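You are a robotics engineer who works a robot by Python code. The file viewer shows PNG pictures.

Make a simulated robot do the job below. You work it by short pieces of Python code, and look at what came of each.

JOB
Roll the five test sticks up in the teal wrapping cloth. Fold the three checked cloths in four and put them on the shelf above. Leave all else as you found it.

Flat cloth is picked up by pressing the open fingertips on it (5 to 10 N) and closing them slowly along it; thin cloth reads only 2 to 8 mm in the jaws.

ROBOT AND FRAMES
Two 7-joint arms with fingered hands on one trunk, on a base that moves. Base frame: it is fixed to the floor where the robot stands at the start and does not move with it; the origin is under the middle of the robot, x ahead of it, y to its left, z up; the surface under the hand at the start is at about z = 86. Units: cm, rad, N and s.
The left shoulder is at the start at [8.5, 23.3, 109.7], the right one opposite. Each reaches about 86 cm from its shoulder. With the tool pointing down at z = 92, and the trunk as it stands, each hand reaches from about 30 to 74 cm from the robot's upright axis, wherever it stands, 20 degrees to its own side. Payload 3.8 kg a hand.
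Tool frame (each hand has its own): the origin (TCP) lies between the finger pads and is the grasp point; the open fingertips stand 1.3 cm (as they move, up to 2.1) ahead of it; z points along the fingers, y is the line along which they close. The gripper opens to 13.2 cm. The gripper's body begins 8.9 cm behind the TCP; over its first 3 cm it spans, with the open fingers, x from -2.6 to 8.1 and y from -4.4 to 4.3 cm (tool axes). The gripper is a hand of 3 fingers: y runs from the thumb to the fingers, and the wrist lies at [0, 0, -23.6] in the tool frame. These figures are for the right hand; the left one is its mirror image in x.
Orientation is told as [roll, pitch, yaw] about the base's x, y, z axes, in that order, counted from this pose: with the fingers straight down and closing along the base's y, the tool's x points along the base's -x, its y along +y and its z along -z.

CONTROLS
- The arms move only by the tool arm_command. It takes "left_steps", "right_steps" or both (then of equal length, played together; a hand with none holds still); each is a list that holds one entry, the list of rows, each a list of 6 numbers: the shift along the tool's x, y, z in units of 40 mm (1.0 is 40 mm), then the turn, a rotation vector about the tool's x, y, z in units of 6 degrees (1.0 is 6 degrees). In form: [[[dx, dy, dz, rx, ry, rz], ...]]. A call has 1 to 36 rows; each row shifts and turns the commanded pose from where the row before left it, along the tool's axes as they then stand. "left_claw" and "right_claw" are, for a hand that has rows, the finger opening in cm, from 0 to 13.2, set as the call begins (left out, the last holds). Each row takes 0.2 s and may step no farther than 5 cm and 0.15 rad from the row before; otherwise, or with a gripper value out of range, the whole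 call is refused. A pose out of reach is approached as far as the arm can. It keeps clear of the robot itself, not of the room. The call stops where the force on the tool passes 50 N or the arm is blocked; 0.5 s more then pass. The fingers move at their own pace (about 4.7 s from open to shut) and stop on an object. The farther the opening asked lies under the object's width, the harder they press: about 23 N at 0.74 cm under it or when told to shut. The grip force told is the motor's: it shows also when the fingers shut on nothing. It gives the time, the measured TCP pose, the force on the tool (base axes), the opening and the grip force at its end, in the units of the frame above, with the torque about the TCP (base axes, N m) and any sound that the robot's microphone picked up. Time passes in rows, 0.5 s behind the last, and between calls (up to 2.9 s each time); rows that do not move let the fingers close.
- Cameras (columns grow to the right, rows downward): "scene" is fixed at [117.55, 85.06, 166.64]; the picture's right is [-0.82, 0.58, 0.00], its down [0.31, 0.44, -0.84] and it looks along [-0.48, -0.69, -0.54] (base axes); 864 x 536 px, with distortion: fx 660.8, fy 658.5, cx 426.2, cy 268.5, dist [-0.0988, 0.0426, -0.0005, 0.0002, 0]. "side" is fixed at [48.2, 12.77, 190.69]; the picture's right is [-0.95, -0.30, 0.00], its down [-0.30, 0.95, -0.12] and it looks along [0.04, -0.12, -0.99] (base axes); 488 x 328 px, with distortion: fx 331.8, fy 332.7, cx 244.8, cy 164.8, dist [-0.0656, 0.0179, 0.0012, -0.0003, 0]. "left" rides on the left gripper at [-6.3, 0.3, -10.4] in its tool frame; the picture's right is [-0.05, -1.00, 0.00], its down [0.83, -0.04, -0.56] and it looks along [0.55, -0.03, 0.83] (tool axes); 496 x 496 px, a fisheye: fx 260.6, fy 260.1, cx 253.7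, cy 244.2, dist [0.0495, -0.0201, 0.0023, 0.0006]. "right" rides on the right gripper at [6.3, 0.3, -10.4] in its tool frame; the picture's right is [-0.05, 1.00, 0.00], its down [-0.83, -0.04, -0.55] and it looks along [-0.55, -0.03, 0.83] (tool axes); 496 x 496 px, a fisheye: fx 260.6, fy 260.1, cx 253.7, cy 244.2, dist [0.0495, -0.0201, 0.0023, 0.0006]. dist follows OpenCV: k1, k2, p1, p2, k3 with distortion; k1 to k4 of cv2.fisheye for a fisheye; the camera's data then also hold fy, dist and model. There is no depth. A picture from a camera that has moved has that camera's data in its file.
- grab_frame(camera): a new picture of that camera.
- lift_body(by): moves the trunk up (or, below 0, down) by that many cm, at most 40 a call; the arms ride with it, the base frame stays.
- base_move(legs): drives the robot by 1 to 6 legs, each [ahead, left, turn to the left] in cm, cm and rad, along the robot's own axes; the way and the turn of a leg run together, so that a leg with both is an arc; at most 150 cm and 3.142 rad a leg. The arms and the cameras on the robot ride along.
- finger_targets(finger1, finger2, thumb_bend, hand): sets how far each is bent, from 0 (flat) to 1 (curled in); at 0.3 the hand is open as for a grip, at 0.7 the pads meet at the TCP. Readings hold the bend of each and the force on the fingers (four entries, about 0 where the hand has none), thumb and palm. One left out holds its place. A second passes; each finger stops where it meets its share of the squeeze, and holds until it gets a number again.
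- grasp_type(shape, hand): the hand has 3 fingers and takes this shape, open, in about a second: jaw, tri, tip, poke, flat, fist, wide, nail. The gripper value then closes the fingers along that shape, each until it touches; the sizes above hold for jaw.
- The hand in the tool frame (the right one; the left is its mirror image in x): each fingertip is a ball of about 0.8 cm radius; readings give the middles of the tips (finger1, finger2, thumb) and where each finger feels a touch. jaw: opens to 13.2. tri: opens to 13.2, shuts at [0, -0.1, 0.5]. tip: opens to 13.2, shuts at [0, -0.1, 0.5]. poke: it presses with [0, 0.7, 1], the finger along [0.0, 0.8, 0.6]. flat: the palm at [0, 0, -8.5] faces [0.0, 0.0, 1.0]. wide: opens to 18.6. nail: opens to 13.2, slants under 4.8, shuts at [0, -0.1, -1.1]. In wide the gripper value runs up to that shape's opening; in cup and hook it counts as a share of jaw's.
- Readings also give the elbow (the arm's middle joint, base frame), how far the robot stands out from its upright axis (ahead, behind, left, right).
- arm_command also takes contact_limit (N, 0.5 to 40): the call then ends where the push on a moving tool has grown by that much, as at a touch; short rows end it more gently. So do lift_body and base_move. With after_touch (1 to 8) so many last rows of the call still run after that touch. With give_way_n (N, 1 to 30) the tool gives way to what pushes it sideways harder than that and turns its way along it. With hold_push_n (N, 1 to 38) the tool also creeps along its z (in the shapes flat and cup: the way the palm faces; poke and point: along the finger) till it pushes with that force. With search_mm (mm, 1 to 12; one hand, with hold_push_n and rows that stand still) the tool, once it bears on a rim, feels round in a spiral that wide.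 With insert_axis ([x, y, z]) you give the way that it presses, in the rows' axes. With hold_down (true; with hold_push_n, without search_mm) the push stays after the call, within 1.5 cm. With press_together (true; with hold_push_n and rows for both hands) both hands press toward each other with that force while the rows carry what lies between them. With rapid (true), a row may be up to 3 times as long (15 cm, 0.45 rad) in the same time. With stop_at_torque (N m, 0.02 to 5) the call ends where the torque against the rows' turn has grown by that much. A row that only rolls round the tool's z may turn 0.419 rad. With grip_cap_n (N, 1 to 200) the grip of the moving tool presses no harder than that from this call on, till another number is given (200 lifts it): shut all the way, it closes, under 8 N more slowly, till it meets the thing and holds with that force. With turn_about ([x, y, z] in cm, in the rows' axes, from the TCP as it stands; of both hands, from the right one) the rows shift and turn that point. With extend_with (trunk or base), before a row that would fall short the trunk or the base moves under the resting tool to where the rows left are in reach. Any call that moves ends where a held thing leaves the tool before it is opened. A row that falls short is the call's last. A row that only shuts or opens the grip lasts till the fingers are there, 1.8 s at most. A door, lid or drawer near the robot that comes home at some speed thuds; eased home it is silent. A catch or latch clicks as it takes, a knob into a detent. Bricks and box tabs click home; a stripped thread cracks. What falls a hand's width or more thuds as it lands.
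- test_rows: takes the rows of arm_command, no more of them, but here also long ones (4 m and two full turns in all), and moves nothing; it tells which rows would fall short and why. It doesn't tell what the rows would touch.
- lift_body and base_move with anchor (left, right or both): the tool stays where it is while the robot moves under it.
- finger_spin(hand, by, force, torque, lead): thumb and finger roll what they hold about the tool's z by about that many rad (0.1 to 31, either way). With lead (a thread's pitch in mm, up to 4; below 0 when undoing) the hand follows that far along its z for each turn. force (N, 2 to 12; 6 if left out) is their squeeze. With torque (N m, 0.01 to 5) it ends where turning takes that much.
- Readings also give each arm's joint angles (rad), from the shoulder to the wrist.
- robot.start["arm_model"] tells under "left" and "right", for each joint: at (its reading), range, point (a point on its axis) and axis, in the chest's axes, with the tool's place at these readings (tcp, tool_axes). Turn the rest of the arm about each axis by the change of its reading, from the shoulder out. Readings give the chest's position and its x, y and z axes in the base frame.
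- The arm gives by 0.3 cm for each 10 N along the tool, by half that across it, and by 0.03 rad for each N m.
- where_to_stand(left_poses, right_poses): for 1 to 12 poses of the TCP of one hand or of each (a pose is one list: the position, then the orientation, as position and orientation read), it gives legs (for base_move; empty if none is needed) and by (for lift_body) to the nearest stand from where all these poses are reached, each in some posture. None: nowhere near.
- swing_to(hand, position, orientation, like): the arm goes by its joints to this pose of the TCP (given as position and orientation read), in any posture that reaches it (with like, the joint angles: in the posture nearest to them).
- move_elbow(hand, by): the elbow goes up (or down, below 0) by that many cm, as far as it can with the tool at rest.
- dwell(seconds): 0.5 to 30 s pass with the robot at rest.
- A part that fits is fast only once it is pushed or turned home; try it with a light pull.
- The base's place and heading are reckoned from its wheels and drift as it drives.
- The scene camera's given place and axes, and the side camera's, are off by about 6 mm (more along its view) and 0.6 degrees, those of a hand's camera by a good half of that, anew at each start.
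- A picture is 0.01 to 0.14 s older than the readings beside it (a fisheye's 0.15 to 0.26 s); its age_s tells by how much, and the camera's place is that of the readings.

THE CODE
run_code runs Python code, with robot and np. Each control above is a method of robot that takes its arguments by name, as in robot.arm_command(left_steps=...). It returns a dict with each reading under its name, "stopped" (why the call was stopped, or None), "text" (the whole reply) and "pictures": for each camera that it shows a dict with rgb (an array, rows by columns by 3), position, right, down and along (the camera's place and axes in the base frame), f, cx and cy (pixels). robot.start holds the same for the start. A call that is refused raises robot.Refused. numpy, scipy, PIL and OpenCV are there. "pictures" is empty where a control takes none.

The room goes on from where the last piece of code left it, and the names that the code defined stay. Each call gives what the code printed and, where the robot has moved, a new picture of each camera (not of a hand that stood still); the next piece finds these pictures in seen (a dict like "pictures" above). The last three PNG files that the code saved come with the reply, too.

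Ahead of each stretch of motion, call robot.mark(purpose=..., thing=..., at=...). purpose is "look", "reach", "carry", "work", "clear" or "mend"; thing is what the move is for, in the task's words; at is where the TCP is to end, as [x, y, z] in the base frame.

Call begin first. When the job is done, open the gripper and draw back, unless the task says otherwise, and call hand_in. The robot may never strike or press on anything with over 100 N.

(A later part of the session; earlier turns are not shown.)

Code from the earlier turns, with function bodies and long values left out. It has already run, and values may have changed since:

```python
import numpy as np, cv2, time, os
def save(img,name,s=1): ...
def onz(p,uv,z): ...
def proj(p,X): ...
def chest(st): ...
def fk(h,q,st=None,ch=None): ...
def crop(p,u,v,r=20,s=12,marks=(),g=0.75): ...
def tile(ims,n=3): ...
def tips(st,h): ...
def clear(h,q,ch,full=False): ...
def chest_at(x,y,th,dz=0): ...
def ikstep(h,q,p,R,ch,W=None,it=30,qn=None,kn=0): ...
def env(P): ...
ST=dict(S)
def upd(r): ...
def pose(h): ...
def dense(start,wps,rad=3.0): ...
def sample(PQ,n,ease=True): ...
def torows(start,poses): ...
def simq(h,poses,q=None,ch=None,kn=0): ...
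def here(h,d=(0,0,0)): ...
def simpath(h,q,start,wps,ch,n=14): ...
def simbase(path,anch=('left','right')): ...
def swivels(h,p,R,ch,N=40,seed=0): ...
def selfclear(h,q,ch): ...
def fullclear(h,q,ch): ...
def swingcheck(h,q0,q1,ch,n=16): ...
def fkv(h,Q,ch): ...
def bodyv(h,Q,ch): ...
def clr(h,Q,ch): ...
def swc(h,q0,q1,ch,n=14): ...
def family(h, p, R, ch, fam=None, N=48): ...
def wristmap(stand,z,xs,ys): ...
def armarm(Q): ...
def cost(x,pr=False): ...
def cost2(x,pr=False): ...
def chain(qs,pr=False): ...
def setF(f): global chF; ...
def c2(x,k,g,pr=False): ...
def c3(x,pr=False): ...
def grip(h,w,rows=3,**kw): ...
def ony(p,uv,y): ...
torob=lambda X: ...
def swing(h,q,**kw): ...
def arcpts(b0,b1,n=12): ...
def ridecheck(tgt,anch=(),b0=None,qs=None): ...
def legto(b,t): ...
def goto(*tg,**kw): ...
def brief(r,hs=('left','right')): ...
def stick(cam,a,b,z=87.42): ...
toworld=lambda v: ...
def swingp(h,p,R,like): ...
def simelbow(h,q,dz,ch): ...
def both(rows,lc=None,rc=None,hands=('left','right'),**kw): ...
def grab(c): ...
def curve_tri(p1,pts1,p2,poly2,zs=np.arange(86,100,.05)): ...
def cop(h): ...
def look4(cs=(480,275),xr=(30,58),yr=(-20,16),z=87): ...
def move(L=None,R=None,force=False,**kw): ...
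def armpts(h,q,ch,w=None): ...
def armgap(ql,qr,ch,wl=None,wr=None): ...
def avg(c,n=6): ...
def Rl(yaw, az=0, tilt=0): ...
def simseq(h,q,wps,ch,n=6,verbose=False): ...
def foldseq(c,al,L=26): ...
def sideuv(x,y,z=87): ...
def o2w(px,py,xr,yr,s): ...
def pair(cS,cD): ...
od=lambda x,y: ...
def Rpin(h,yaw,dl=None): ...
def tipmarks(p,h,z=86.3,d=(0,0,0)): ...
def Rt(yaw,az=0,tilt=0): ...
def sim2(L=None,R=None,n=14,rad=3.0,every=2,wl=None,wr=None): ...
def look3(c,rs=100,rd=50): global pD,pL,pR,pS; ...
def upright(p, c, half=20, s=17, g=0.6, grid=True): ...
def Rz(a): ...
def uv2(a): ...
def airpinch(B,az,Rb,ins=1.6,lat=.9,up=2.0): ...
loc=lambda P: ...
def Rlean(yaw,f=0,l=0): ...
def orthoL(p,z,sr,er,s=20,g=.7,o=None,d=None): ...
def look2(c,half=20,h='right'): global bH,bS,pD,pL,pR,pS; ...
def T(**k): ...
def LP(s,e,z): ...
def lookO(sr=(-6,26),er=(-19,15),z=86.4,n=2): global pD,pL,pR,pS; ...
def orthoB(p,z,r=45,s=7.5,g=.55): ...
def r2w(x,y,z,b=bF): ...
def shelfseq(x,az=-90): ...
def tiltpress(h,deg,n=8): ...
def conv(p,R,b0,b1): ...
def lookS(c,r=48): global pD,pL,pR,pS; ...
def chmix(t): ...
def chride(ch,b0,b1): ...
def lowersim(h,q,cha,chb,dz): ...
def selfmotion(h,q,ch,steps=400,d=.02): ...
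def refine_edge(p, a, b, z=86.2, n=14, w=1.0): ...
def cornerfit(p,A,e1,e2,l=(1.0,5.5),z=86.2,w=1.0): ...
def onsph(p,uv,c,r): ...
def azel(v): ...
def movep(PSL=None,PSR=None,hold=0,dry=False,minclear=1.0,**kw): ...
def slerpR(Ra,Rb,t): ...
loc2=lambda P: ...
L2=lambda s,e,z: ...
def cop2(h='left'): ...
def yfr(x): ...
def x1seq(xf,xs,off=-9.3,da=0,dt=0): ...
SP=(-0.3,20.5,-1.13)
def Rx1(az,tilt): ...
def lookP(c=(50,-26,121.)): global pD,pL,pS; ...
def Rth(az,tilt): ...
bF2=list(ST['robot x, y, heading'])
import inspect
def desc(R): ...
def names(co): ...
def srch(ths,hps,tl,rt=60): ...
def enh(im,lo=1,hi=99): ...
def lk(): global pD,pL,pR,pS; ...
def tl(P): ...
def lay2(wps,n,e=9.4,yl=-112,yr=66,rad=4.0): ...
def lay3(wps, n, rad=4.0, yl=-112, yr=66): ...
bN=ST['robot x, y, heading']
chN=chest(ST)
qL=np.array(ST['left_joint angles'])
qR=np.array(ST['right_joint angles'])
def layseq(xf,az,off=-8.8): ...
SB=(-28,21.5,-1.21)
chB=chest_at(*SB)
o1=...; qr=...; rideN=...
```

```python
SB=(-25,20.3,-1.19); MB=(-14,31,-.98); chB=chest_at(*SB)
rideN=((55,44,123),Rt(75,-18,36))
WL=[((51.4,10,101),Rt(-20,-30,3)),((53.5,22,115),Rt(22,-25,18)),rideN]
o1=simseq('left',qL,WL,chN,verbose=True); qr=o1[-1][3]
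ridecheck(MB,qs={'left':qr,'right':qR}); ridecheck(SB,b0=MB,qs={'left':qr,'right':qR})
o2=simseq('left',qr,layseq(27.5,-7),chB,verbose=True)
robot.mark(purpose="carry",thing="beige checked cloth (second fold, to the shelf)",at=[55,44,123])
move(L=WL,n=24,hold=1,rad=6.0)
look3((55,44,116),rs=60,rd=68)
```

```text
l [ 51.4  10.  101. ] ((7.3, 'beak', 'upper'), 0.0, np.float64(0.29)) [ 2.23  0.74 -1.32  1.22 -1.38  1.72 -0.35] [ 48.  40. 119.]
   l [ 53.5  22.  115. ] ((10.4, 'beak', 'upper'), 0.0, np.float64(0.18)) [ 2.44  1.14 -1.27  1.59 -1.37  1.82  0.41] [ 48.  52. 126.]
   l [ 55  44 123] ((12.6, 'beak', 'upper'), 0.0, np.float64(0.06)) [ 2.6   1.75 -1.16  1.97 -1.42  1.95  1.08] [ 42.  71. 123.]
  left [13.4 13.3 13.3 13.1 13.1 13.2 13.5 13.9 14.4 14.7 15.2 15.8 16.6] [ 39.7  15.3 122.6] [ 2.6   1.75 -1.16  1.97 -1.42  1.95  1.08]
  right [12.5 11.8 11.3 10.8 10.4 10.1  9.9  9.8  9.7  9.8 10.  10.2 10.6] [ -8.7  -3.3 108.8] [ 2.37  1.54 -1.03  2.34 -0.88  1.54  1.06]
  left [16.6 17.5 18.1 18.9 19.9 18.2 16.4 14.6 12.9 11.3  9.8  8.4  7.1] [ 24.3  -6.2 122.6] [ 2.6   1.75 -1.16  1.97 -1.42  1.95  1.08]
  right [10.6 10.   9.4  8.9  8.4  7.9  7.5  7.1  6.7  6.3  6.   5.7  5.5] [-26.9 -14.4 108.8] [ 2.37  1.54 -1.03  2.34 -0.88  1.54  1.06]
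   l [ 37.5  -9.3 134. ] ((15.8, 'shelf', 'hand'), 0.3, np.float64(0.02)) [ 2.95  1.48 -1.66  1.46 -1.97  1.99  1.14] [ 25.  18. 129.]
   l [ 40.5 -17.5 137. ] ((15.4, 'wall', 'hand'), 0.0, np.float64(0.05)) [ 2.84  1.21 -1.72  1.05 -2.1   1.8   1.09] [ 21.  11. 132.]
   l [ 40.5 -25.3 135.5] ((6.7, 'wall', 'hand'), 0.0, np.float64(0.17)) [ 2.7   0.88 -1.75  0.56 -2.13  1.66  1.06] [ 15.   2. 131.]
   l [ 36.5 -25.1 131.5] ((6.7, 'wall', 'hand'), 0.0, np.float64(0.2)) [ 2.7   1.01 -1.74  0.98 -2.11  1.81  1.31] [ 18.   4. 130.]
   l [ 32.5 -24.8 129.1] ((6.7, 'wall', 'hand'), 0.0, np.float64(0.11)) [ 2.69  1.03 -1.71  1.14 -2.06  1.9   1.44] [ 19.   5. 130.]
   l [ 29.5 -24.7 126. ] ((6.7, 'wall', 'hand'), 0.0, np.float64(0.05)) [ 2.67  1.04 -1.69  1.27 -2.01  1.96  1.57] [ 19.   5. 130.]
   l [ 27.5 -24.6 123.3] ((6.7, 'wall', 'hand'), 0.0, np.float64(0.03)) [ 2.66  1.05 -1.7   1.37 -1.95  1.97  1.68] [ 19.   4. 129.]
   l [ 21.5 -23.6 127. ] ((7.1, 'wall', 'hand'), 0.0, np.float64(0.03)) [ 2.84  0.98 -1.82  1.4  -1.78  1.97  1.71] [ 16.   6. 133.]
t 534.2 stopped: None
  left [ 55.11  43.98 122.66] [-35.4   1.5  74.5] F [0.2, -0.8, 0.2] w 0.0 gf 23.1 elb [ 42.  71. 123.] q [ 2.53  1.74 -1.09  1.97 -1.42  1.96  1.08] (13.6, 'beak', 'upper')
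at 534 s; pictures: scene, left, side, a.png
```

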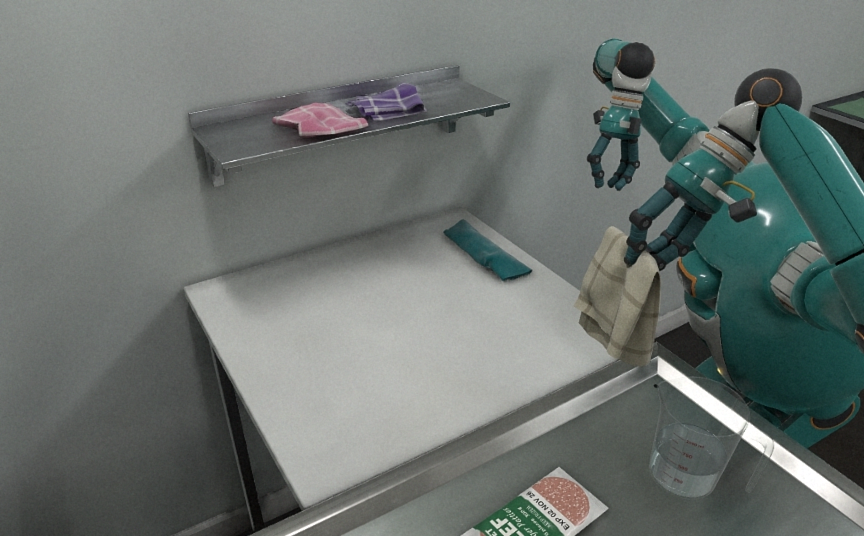

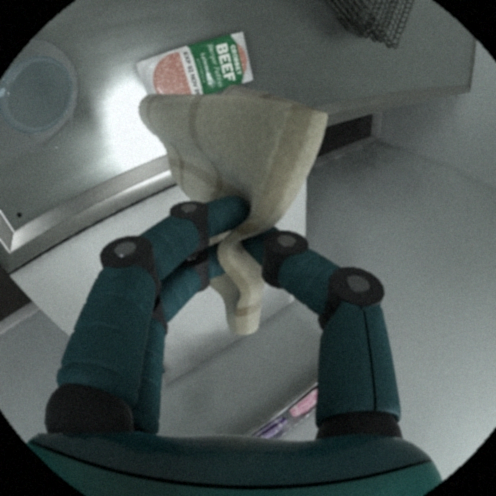

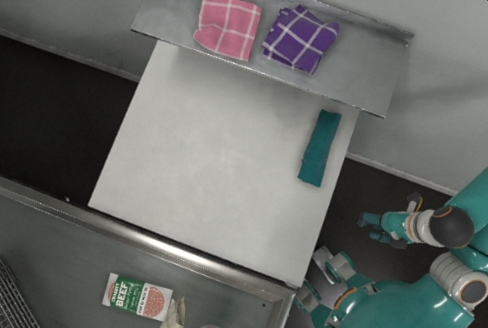

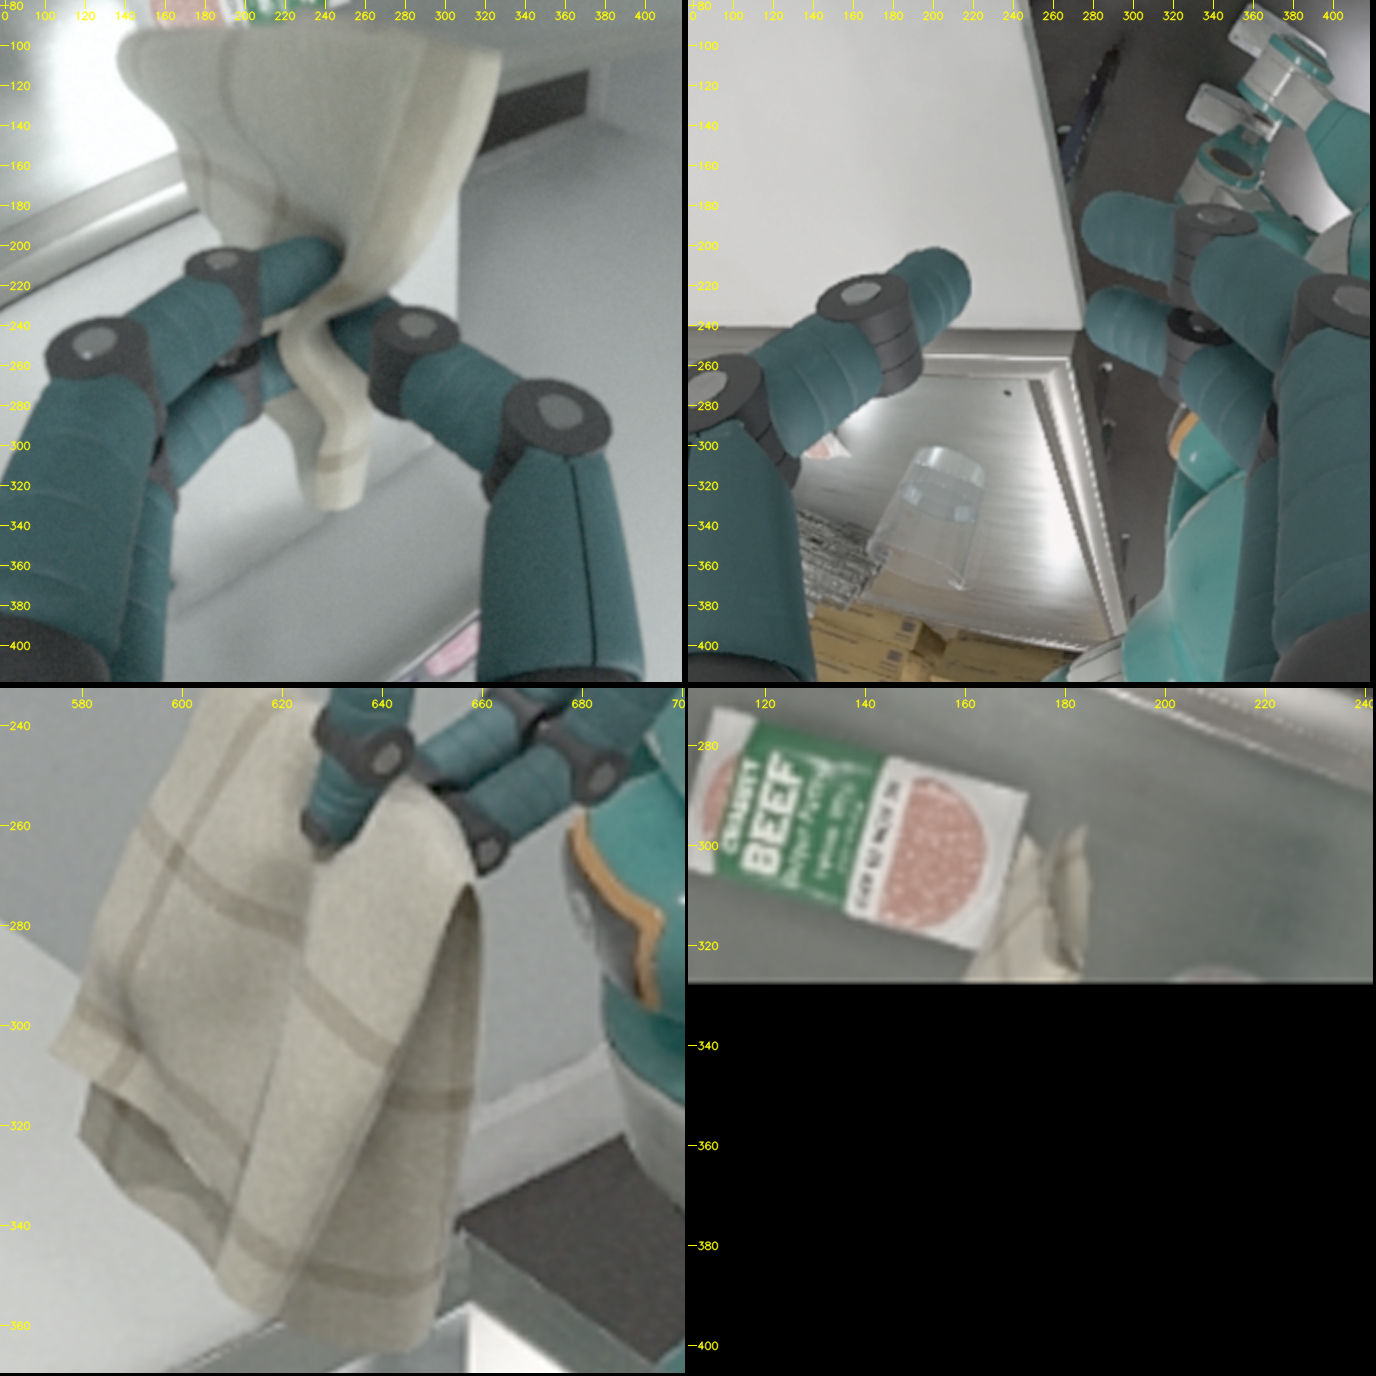

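```python
ridecheck(MB); ridecheck(SB,b0=MB)
robot.mark(purpose="carry",thing="beige checked cloth (to the shelf)",at=[24.3,-6.2,122.6])
goto(MB,SB)
look3((26,-8,116),rs=60,rd=68)
```

```text
left [13.1 13.  13.  12.8 12.8 12.9 13.2 13.6 14.1 14.4 14.9 15.6 16.4] [ 39.8  15.3 122.3] [ 2.53  1.74 -1.09  1.97 -1.42  1.96  1.08]
  right [12.5 11.8 11.2 10.8 10.4 10.1  9.9  9.7  9.7  9.8 10.  10.2 10.6] [ -8.7  -3.3 108.7] [ 2.36  1.54 -1.03  2.34 -0.88  1.54  1.06]
  left [16.4 17.2 17.9 18.7 19.7 17.9 16.1 14.3 12.6 11.   9.4  8.   6.7] [ 24.4  -6.3 122.3] [ 2.53  1.74 -1.09  1.97 -1.42  1.96  1.08]
  right [10.6 10.   9.4  8.9  8.4  7.9  7.5  7.1  6.7  6.3  6.   5.7  5.5] [-26.9 -14.3 108.7] [ 2.36  1.54 -1.03  2.34 -0.88  1.54  1.06]
base [-25.42   19.71   -1.184] chest [-23.95, 16.29, 108.41]
t 538.4 stopped: None
  left [ 24.09  -6.24 122.7 ] [-35.9   1.6  40.4] F [-0.1, -0.5, -0.3] w 0.0 gf 23.2 elb [ 29.  24. 123.] q [ 2.53  1.75 -1.08  1.97 -1.42  1.96  1.09] (15.6, 'shelf', 'hand')
  right [-27.1  -14.76 109.02] [-12.9  -9.4  47.2] F [0.0, -0.1, 0.2] w 2.4 gf 0.0 elb [-61. -20. 123.] q [ 2.36  1.54 -1.03  2.34 -0.88  1.54  1.06] (4.8, 'wall', 'upper')
at 539 s; pictures: scene, right, left, side, a.png
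```

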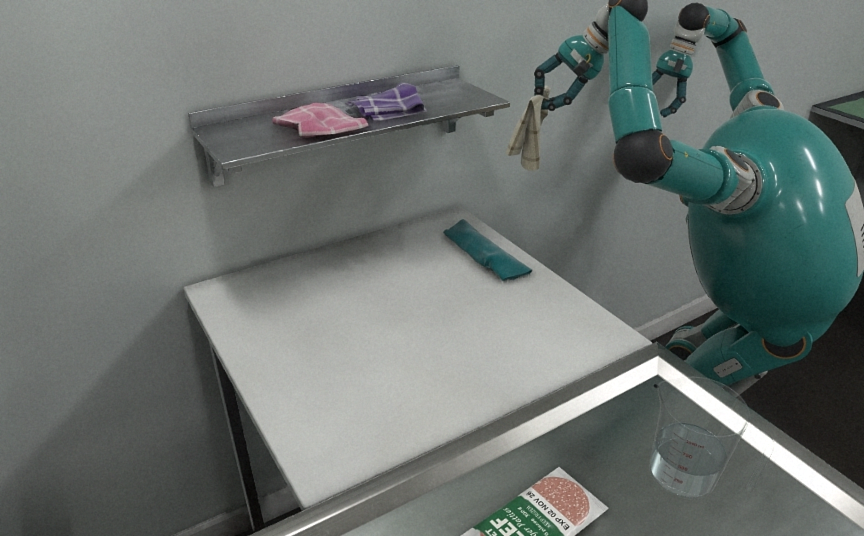

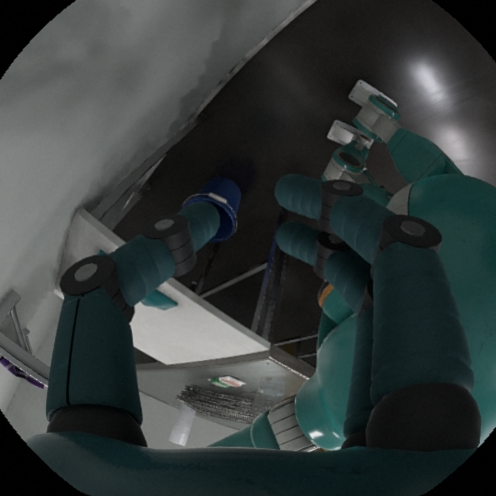

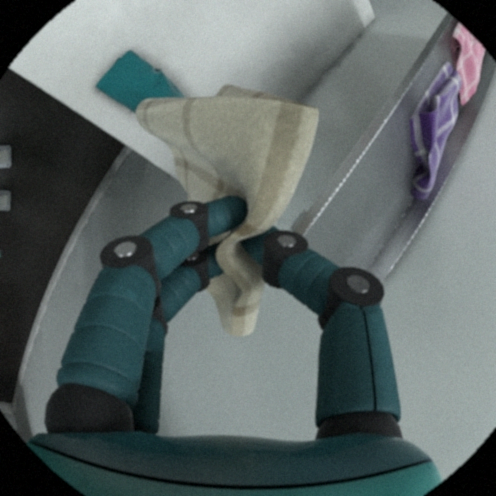

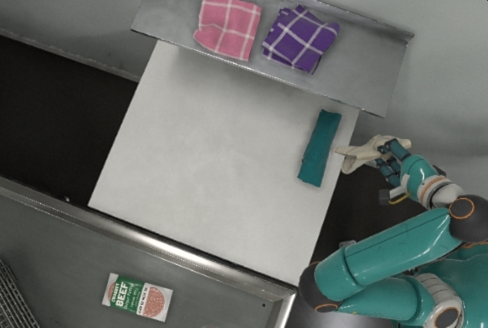

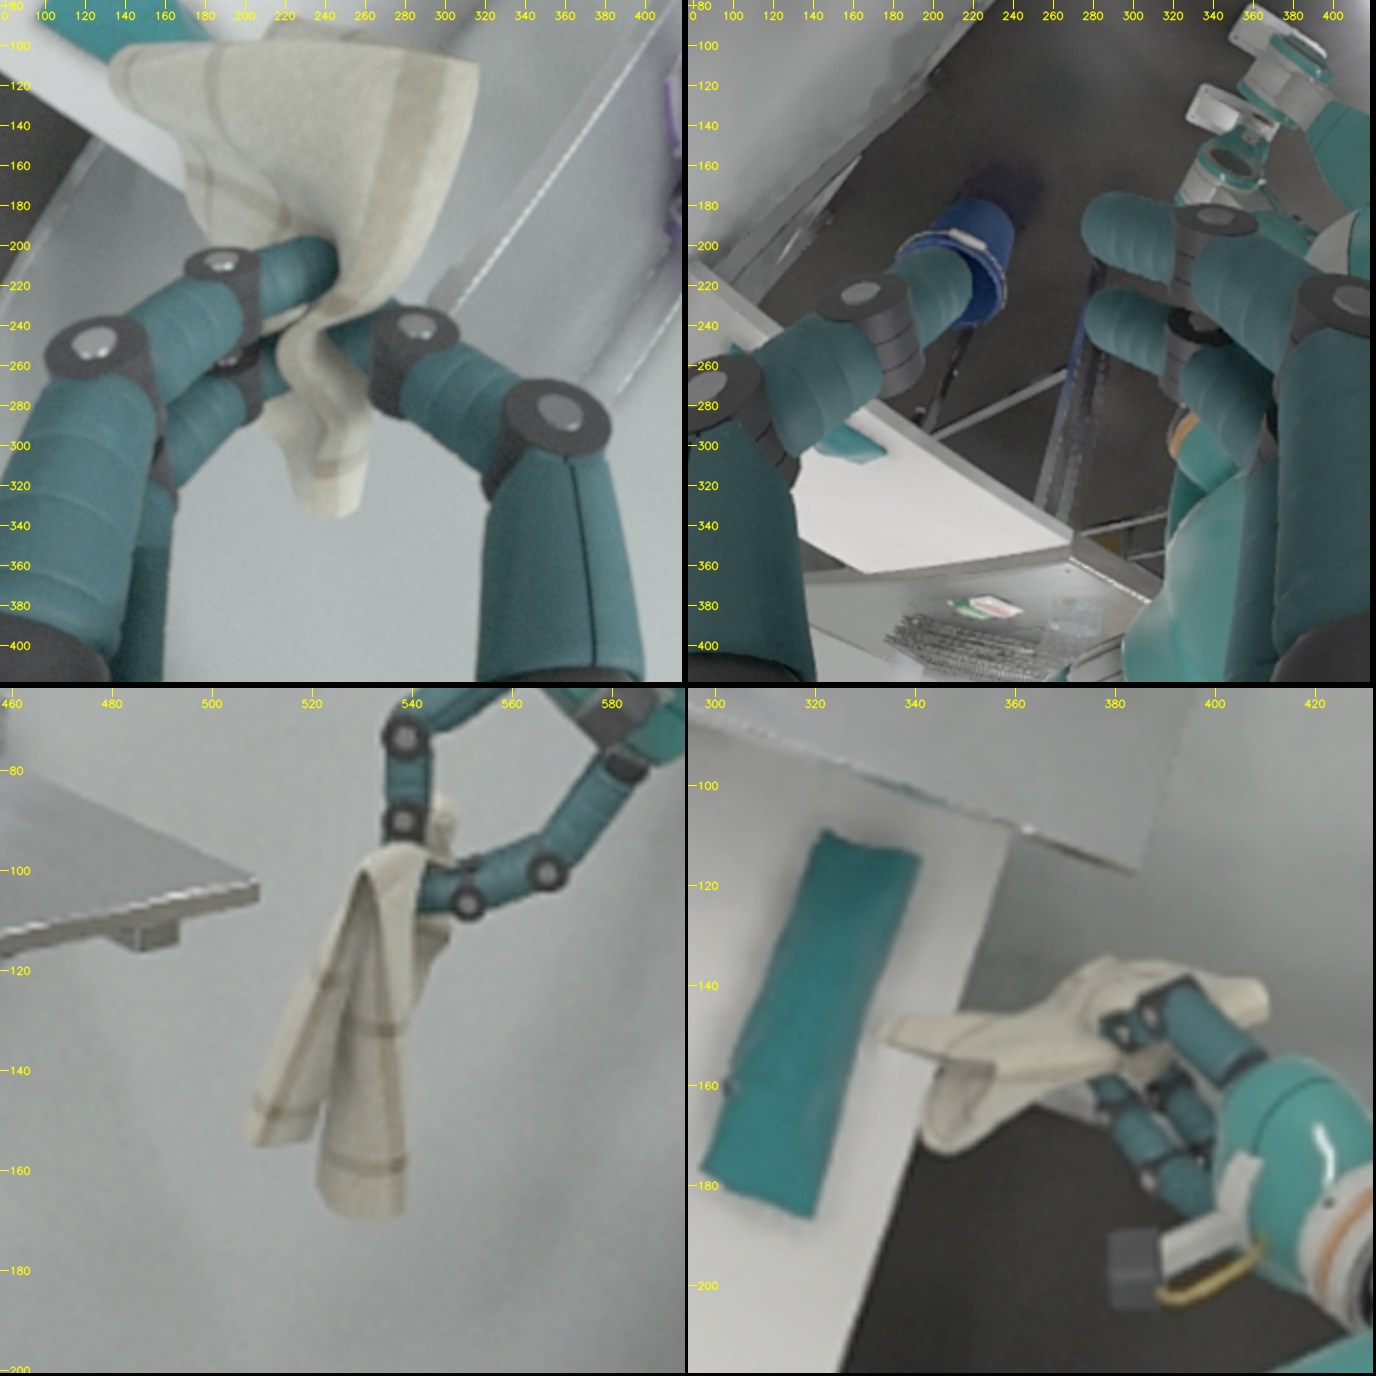

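```python
pR=avg('right',3); pL=avg('left',4); pD=avg('side',4); pS=avg('scene',4)
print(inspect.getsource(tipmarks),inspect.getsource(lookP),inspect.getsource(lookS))
pl,RL_=pose('left')
save(tile([crop(pS,535,125,r=55,s=8,g=.6,marks=proj(pS,tips(ST,'left'))),crop(pD,372,152,r=44,s=10,g=1,marks=proj(pD,tips(ST,'left'))),crop(pL,230,190,r=146,s=3,g=1),crop(pL,130,80,r=44,s=10,g=.8)],2),'a.png')
print(onz(pL,(131,50),86.6),onz(pD,(297,177),86.6),onz(pL,(96,86),86.6),onz(pD,(319,186),86.6))
```

```text
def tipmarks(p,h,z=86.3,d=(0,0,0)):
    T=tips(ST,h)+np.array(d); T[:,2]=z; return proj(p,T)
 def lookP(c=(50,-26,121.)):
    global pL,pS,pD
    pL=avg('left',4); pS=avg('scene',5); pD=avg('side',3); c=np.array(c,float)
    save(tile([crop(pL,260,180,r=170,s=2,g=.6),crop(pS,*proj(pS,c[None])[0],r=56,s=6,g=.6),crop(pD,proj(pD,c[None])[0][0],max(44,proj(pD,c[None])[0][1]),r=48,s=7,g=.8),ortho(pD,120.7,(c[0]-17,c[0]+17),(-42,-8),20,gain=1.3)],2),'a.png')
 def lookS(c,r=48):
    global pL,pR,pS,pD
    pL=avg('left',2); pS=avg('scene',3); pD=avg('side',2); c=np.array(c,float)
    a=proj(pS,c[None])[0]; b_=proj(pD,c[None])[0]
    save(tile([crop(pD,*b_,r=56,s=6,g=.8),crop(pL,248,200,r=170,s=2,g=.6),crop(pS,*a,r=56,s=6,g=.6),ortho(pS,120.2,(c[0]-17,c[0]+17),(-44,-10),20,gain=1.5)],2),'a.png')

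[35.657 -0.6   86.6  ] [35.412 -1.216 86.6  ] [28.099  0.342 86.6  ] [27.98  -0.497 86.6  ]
at 540 s; pictures: a.png
```

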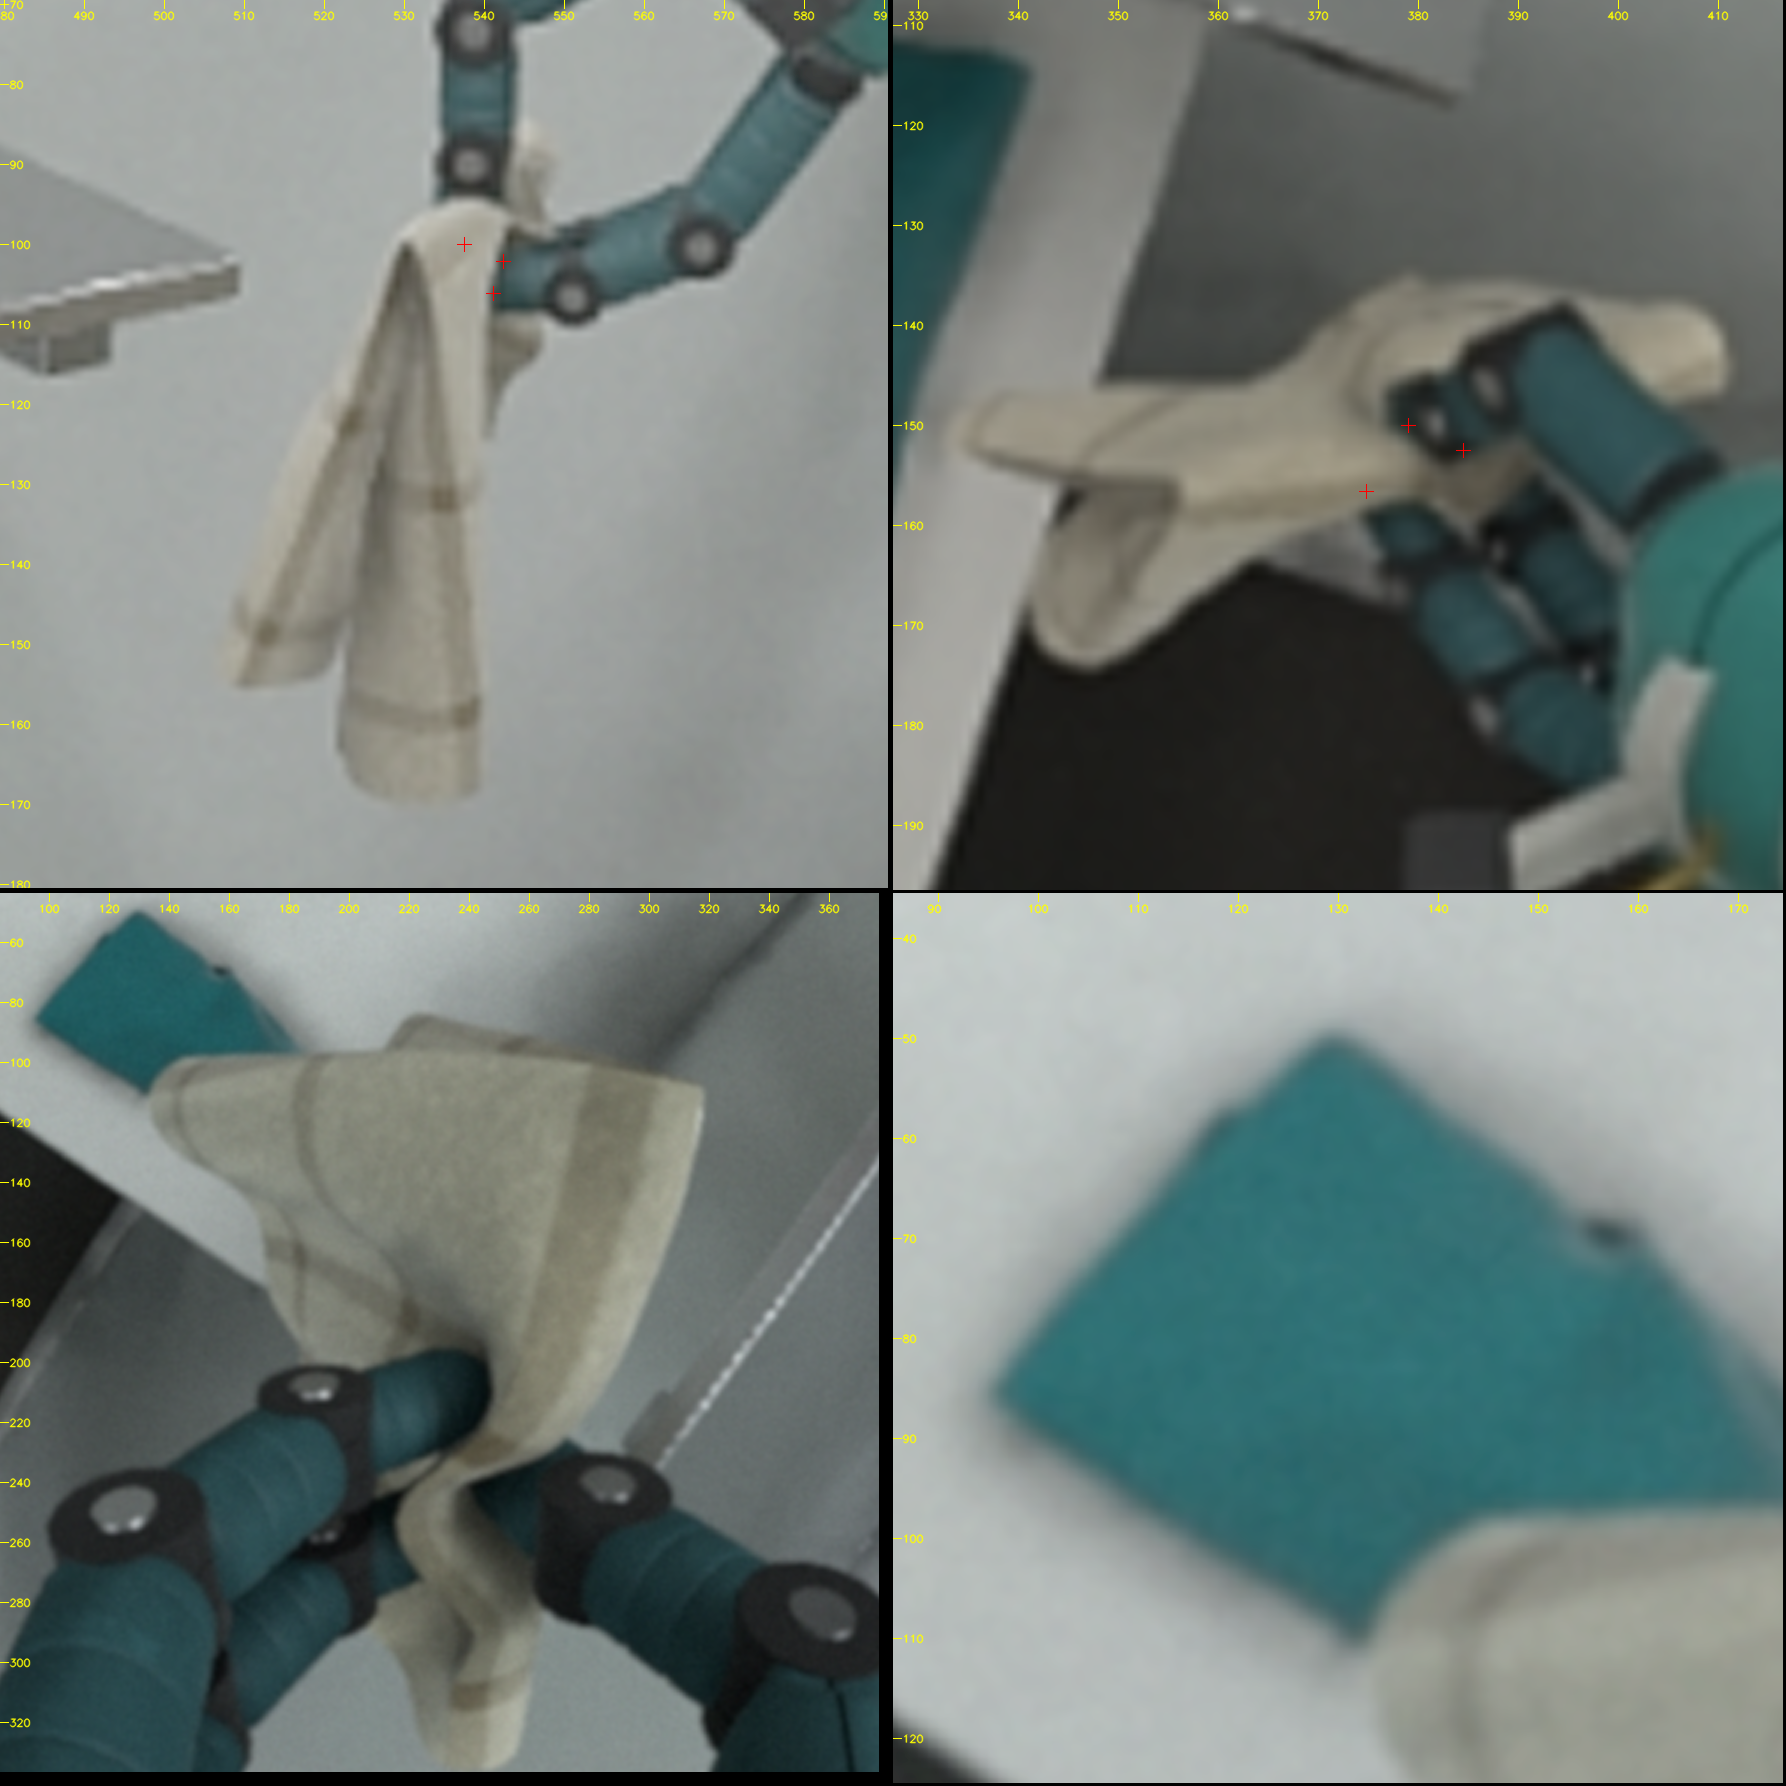

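```python
offs=np.array([-0.15,-0.7,0])
for nm,k in[('front crease end',dict(S=(530,99),D=(356,157))),('lower front corner',dict(S=(532,169),D=(346,173))),('top front corner',dict(S=(508,155),D=(334,151))),('back crease end',dict(S=(546,86),D=(410,143)))]:
    P,e=T(**k); d=P-offs-pl; print(nm,P.round(1),e,'rel',d.round(1),'tool',(RL_.T@d).round(1),proj(pL,(P-offs)[None])[0].round(0))
print(desc(RL_))
```

```text
front crease end [ 29.7  -3.6 124.8] [0.19, 0.19] rel [5.8 3.3 2.1] tool [-6.5 -2.3 -1.2] [315.  96.]
lower front corner [ 27.3  -3.  109.8] [0.62, 0.62] rel [  3.3   3.9 -12.9] tool [-5.4  8.2  9.8] [142. 105.]
top front corner [ 31.8  -6.4 112.7] [0.11, 0.11] rel [  7.8   0.6 -10. ] tool [-6.6  2.  10.7] [223.  87.]
back crease end [ 19.2 -10.  123.9] [0.15, 0.15] rel [-4.7 -3.1  1.2] tool [ 5.6 -0.  -1.3] [239. 332.]
(41, -52, 36)
at 540 s; pictures: none, as the robot has not moved
```

```python
chord=np.array([-12.1,-2.3,.1])
def Rx2(az,tilt,d=12): return Rt(az+90+d,az,tilt)
for d in(0,6,11,20): print(d,azel(Rx2(-6,57,d)@chord))
Yc=lambda x:yfr(x)-8.9+0.7
chN=chest(ST); qL=np.array(ST['left_joint angles'])
APP=[((29,-6.8,130),Rx2(-38,46,6)),((35,-9,135),Rx2(-24,55,9)),((40,-16,136),Rx2(-13,60)),((41,Yc(41),134.6),Rx2(-8,60))]
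xf=27.7
LAY=[((xf+9,Yc(xf+9),131.3),Rx2(-6,60)),((xf+5,Yc(xf+5),128.9),Rx2(-6,58)),((xf+2,Yc(xf+2),125.8),Rx2(-6,57)),((xf,Yc(xf),123.3),Rx2(-6,56)),((xf-5.5,Yc(xf)+.8,126),Rx2(-10,56))]
o=simseq('left',qL,APP+LAY,chN,verbose=True)
sim2(APP,None,n=16,every=2);
```

```text
0 (78, 9)
6 (81, 4)
11 (84, 0)
20 (89, -8)
   l [ 29.   -6.8 130. ] ((16.6, 'shelf', 'hand'), 0.0, np.float64(0.02)) [ 2.95  1.66 -1.5   1.8  -1.66  1.99  1.15] [ 27.  23. 127.]
   l [ 35  -9 135] ((19.2, 'shelf', 'hand'), 0.0, np.float64(0.02)) [ 2.93  1.53 -1.57  1.59 -1.96  1.97  1.19] [ 26.  20. 129.]
   l [ 40 -16 136] ((17.0, 'wall', 'hand'), 0.0, np.float64(0.07)) [ 2.82  1.31 -1.66  1.25 -2.14  1.84  1.28] [ 23.  13. 131.]
   l [ 41.  -24.7 134.6] ((7.5, 'wall', 'hand'), 0.0, np.float64(0.2)) [ 2.68  0.97 -1.69  0.72 -2.17  1.69  1.24] [ 17.   3. 131.]
   l [ 36.7 -24.5 131.3] ((7.1, 'wall', 'hand'), 0.0, np.float64(0.17)) [ 2.67  1.04 -1.69  1.01 -2.15  1.83  1.46] [ 19.   4. 130.]
   l [ 32.7 -24.3 128.9] ((7.1, 'wall', 'hand'), 0.0, np.float64(0.08)) [ 2.66  1.05 -1.66  1.17 -2.1   1.93  1.59] [ 19.   5. 130.]
   l [ 29.7 -24.1 125.8] ((7.1, 'wall', 'hand'), 0.0, np.float64(0.05)) [ 2.67  1.06 -1.71  1.31 -2.    1.96  1.74] [ 19.   5. 130.]
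   l [ 27.7 -24.  123.3] ((7.1, 'wall', 'hand'), 0.0, np.float64(0.03)) [ 2.67  1.06 -1.73  1.4  -1.95  1.97  1.84] [ 19.   5. 130.]
   l [ 22.2 -23.2 126. ] ((7.7, 'wall', 'hand'), 0.0, np.float64(0.04)) [ 2.82  1.   -1.82  1.46 -1.8   1.97  1.88] [ 17.   6. 133.]
l [ 26.  -6. 126.] q[ 2.72  1.72 -1.27  1.91 -1.51  1.97  1.12] e0.0 (16.8, 'shelf', 'hand') self21 |  (33.8, 'upper', 'upper')
l [ 29.  -7. 129.] q[ 2.95  1.67 -1.51  1.82 -1.63  1.98  1.15] e0.0 (18.5, 'shelf', 'hand') self21 |  (33.8, 'upper', 'upper')
l [ 31.  -8. 132.] q[ 2.95  1.61 -1.53  1.72 -1.78  1.99  1.17] e0.0 (19.3, 'shelf', 'hand') self20 |  (33.8, 'upper', 'upper')
l [ 35.  -9. 134.] q[ 2.93  1.54 -1.57  1.61 -1.94  1.97  1.19] e0.0 (19.7, 'shelf', 'hand') self20 |  (33.8, 'upper', 'upper')
l [ 38. -13. 136.] q[ 2.88  1.43 -1.62  1.44 -2.06  1.91  1.24] e0.0 (18.6, 'shelf', 'hand') self20 |  (33.8, 'upper', 'upper')
l [ 40. -17. 136.] q[ 2.8   1.28 -1.67  1.22 -2.14  1.83  1.28] e0.0 (16.1, 'wall', 'hand') self19 |  (33.8, 'upper', 'upper')
l [ 41. -22. 135.] q[ 2.73  1.11 -1.69  0.95 -2.16  1.75  1.28] e0.0 (10.7, 'wall', 'hand') self17 |  (33.8, 'upper', 'upper')
l [ 41. -25. 135.] q[ 2.68  0.97 -1.69  0.72 -2.16  1.69  1.24] e0.0 (7.5, 'wall', 'hand') self16 |  (33.8, 'upper', 'upper')
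at 540 s; pictures: none, as the robot has not moved
```

```python
for APP in([((31,-7,129),Rx2(-46,52,4)),((37.5,-9,134.8),Rx2(-32,61,8)),((41,-16,136),Rx2(-17,62)),((41,Yc(41),135),Rx2(-8,60))],
           [((32,-7,128.5),Rx2(-50,55,4)),((39,-9,134.8),Rx2(-36,64,8)),((42,-16,136),Rx2(-19,64)),((41,Yc(41),135),Rx2(-8,60))]):
    sim2(APP,None,n=16,every=2); print()
```

```text
l [ 27.  -7. 125.] q[ 2.54  1.76 -1.08  1.94 -1.54  1.94  1.03] e0.0 (16.6, 'shelf', 'hand') self21 |  (33.9, 'upper', 'upper')
l [ 31.  -7. 129.] q[ 2.55  1.77 -1.07  1.89 -1.71  1.89  0.98] e0.0 (18.0, 'shelf', 'hand') self21 |  (33.8, 'upper', 'upper')
l [ 34.  -8. 132.] q[ 2.56  1.72 -1.09  1.81 -1.88  1.89  0.99] e0.0 (18.9, 'shelf', 'hand') self21 |  (33.8, 'upper', 'upper')
l [ 37.  -9. 134.] q[ 2.56  1.64 -1.12  1.69 -2.06  1.9   1.02] e0.0 (19.4, 'shelf', 'hand') self21 |  (33.8, 'upper', 'upper')
l [ 39. -13. 135.] q[ 2.55  1.5  -1.18  1.52 -2.23  1.91  1.09] e0.0 (18.2, 'shelf', 'hand') self20 |  (33.8, 'upper', 'upper')
l [ 41. -17. 136.] q[ 2.55  1.32 -1.24  1.28 -2.35  1.89  1.15] e0.0 (16.9, 'wall', 'hand') self19 |  (33.8, 'upper', 'upper')
l [ 41. -22. 135.] q[ 2.55  1.12 -1.29  0.97 -2.43  1.84  1.17] e0.0 (11.0, 'wall', 'hand') self18 |  (33.8, 'upper', 'upper')
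l [ 41. -25. 135.] q[ 2.56  0.95 -1.32  0.69 -2.47  1.76  1.15] e0.0 (7.5, 'wall', 'hand') self16 |  (33.8, 'upper', 'upper')

l [ 27.  -7. 125.] q[ 2.53  1.8  -1.07  1.96 -1.54  1.89  1.  ] e0.0 (16.5, 'shelf', 'hand') self21 |  (33.9, 'upper', 'upper')
l [ 31.  -7. 128.] q[ 2.52  1.85 -1.07  1.93 -1.69  1.79  0.92] e0.0 (17.8, 'shelf', 'hand') self21 |  (33.9, 'upper', 'upper')
l [ 35.  -8. 131.] q[ 2.52  1.8  -1.08  1.84 -1.86  1.77  0.92] e0.0 (18.8, 'shelf', 'hand') self21 |  (33.9, 'upper', 'upper')
l [ 39.  -9. 134.] q[ 2.52  1.71 -1.1   1.71 -2.05  1.78  0.96] e0.0 (19.3, 'shelf', 'hand') self21 |  (33.9, 'upper', 'upper')
l [ 41. -13. 135.] q[ 2.52  1.55 -1.15  1.55 -2.22  1.82  1.05] e0.0 (18.0, 'shelf', 'hand') self20 |  (33.9, 'upper', 'upper')
l [ 42. -17. 136.] q[ 2.52  1.37 -1.21  1.32 -2.36  1.85  1.13] e0.0 (17.1, 'shelf', 'hand') self19 |  (33.9, 'upper', 'upper')
l [ 41. -22. 135.] q[ 2.54  1.14 -1.27  1.   -2.44  1.83  1.16] e0.0 (11.4, 'wall', 'hand') self18 |  (33.9, 'upper', 'upper')
l [ 41. -25. 135.] q[ 2.55  0.95 -1.3   0.69 -2.48  1.77  1.14] e0.0 (7.5, 'wall', 'hand') self16 |  (33.8, 'upper', 'upper')
at 540 s; pictures: none, as the robot has not moved
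```

```python
APP=[((30.5,-6.8,129.3),Rx2(-44,50,4)),((37,-8.8,135),Rx2(-29,58,8)),((40.7,-16,136.2),Rx2(-15,61)),((41,-23.3,135.2),Rx2(-8,60))]
o=simseq('left',qL,APP+LAY,chN,verbose=True)
robot.mark(purpose="carry",thing="beige checked cloth (over the shelf)",at=[41,-23.3,135.2])
move(L=APP,n=20,hold=2,rad=5.0)
lookP((38,-25,126))
```

```text
l [ 30.5  -6.8 129.3] ((16.5, 'shelf', 'hand'), 0.0, np.float64(0.05)) [ 2.57  1.74 -1.07  1.87 -1.72  1.94  1.  ] [ 29.  23. 123.]
   l [ 37.   -8.8 135. ] ((19.0, 'shelf', 'hand'), 0.0, np.float64(0.03)) [ 2.6   1.59 -1.13  1.63 -2.08  1.98  1.02] [ 28.  19. 125.]
   l [ 40.7 -16.  136.2] ((17.4, 'wall', 'hand'), 0.0, np.float64(0.04)) [ 2.57  1.32 -1.25  1.26 -2.36  1.92  1.15] [ 25.  11. 127.]
   l [ 41.  -23.3 135.2] ((8.9, 'wall', 'hand'), 0.0, np.float64(0.11)) [ 2.56  1.01 -1.32  0.79 -2.45  1.81  1.17] [ 19.   3. 129.]
   l [ 36.7 -24.5 131.3] ((7.1, 'wall', 'hand'), 0.0, np.float64(0.06)) [ 2.49  1.02 -1.31  1.01 -2.43  1.95  1.35] [ 20.   3. 127.]
   l [ 32.7 -24.3 128.9] ((7.1, 'wall', 'hand'), 0.0, np.float64(0.02)) [ 2.58  1.05 -1.52  1.17 -2.2   1.98  1.55] [ 20.   4. 129.]
   l [ 29.7 -24.1 125.8] ((7.1, 'wall', 'hand'), 0.0, np.float64(0.03)) [ 2.65  1.06 -1.67  1.31 -2.03  1.98  1.73] [ 19.   5. 130.]
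   l [ 27.7 -24.  123.3] ((7.1, 'wall', 'hand'), 0.0, np.float64(0.03)) [ 2.67  1.06 -1.73  1.4  -1.95  1.97  1.84] [ 19.   5. 130.]
   l [ 22.2 -23.2 126. ] ((7.7, 'wall', 'hand'), 0.0, np.float64(0.04)) [ 2.82  1.   -1.82  1.46 -1.8   1.97  1.88] [ 17.   6. 133.]
t 544.4 stopped: None
  left [ 41.02 -23.2  135.13] [-59.3  10.3  88.2] F [-0.4, -0.1, -0.1] w 0.0 gf 22.7 elb [ 19.   3. 129.] q [ 2.57  1.01 -1.32  0.79 -2.45  1.81  1.16] (9.0, 'wall', 'hand')
at 544 s; pictures: scene, left, side, a.png
```

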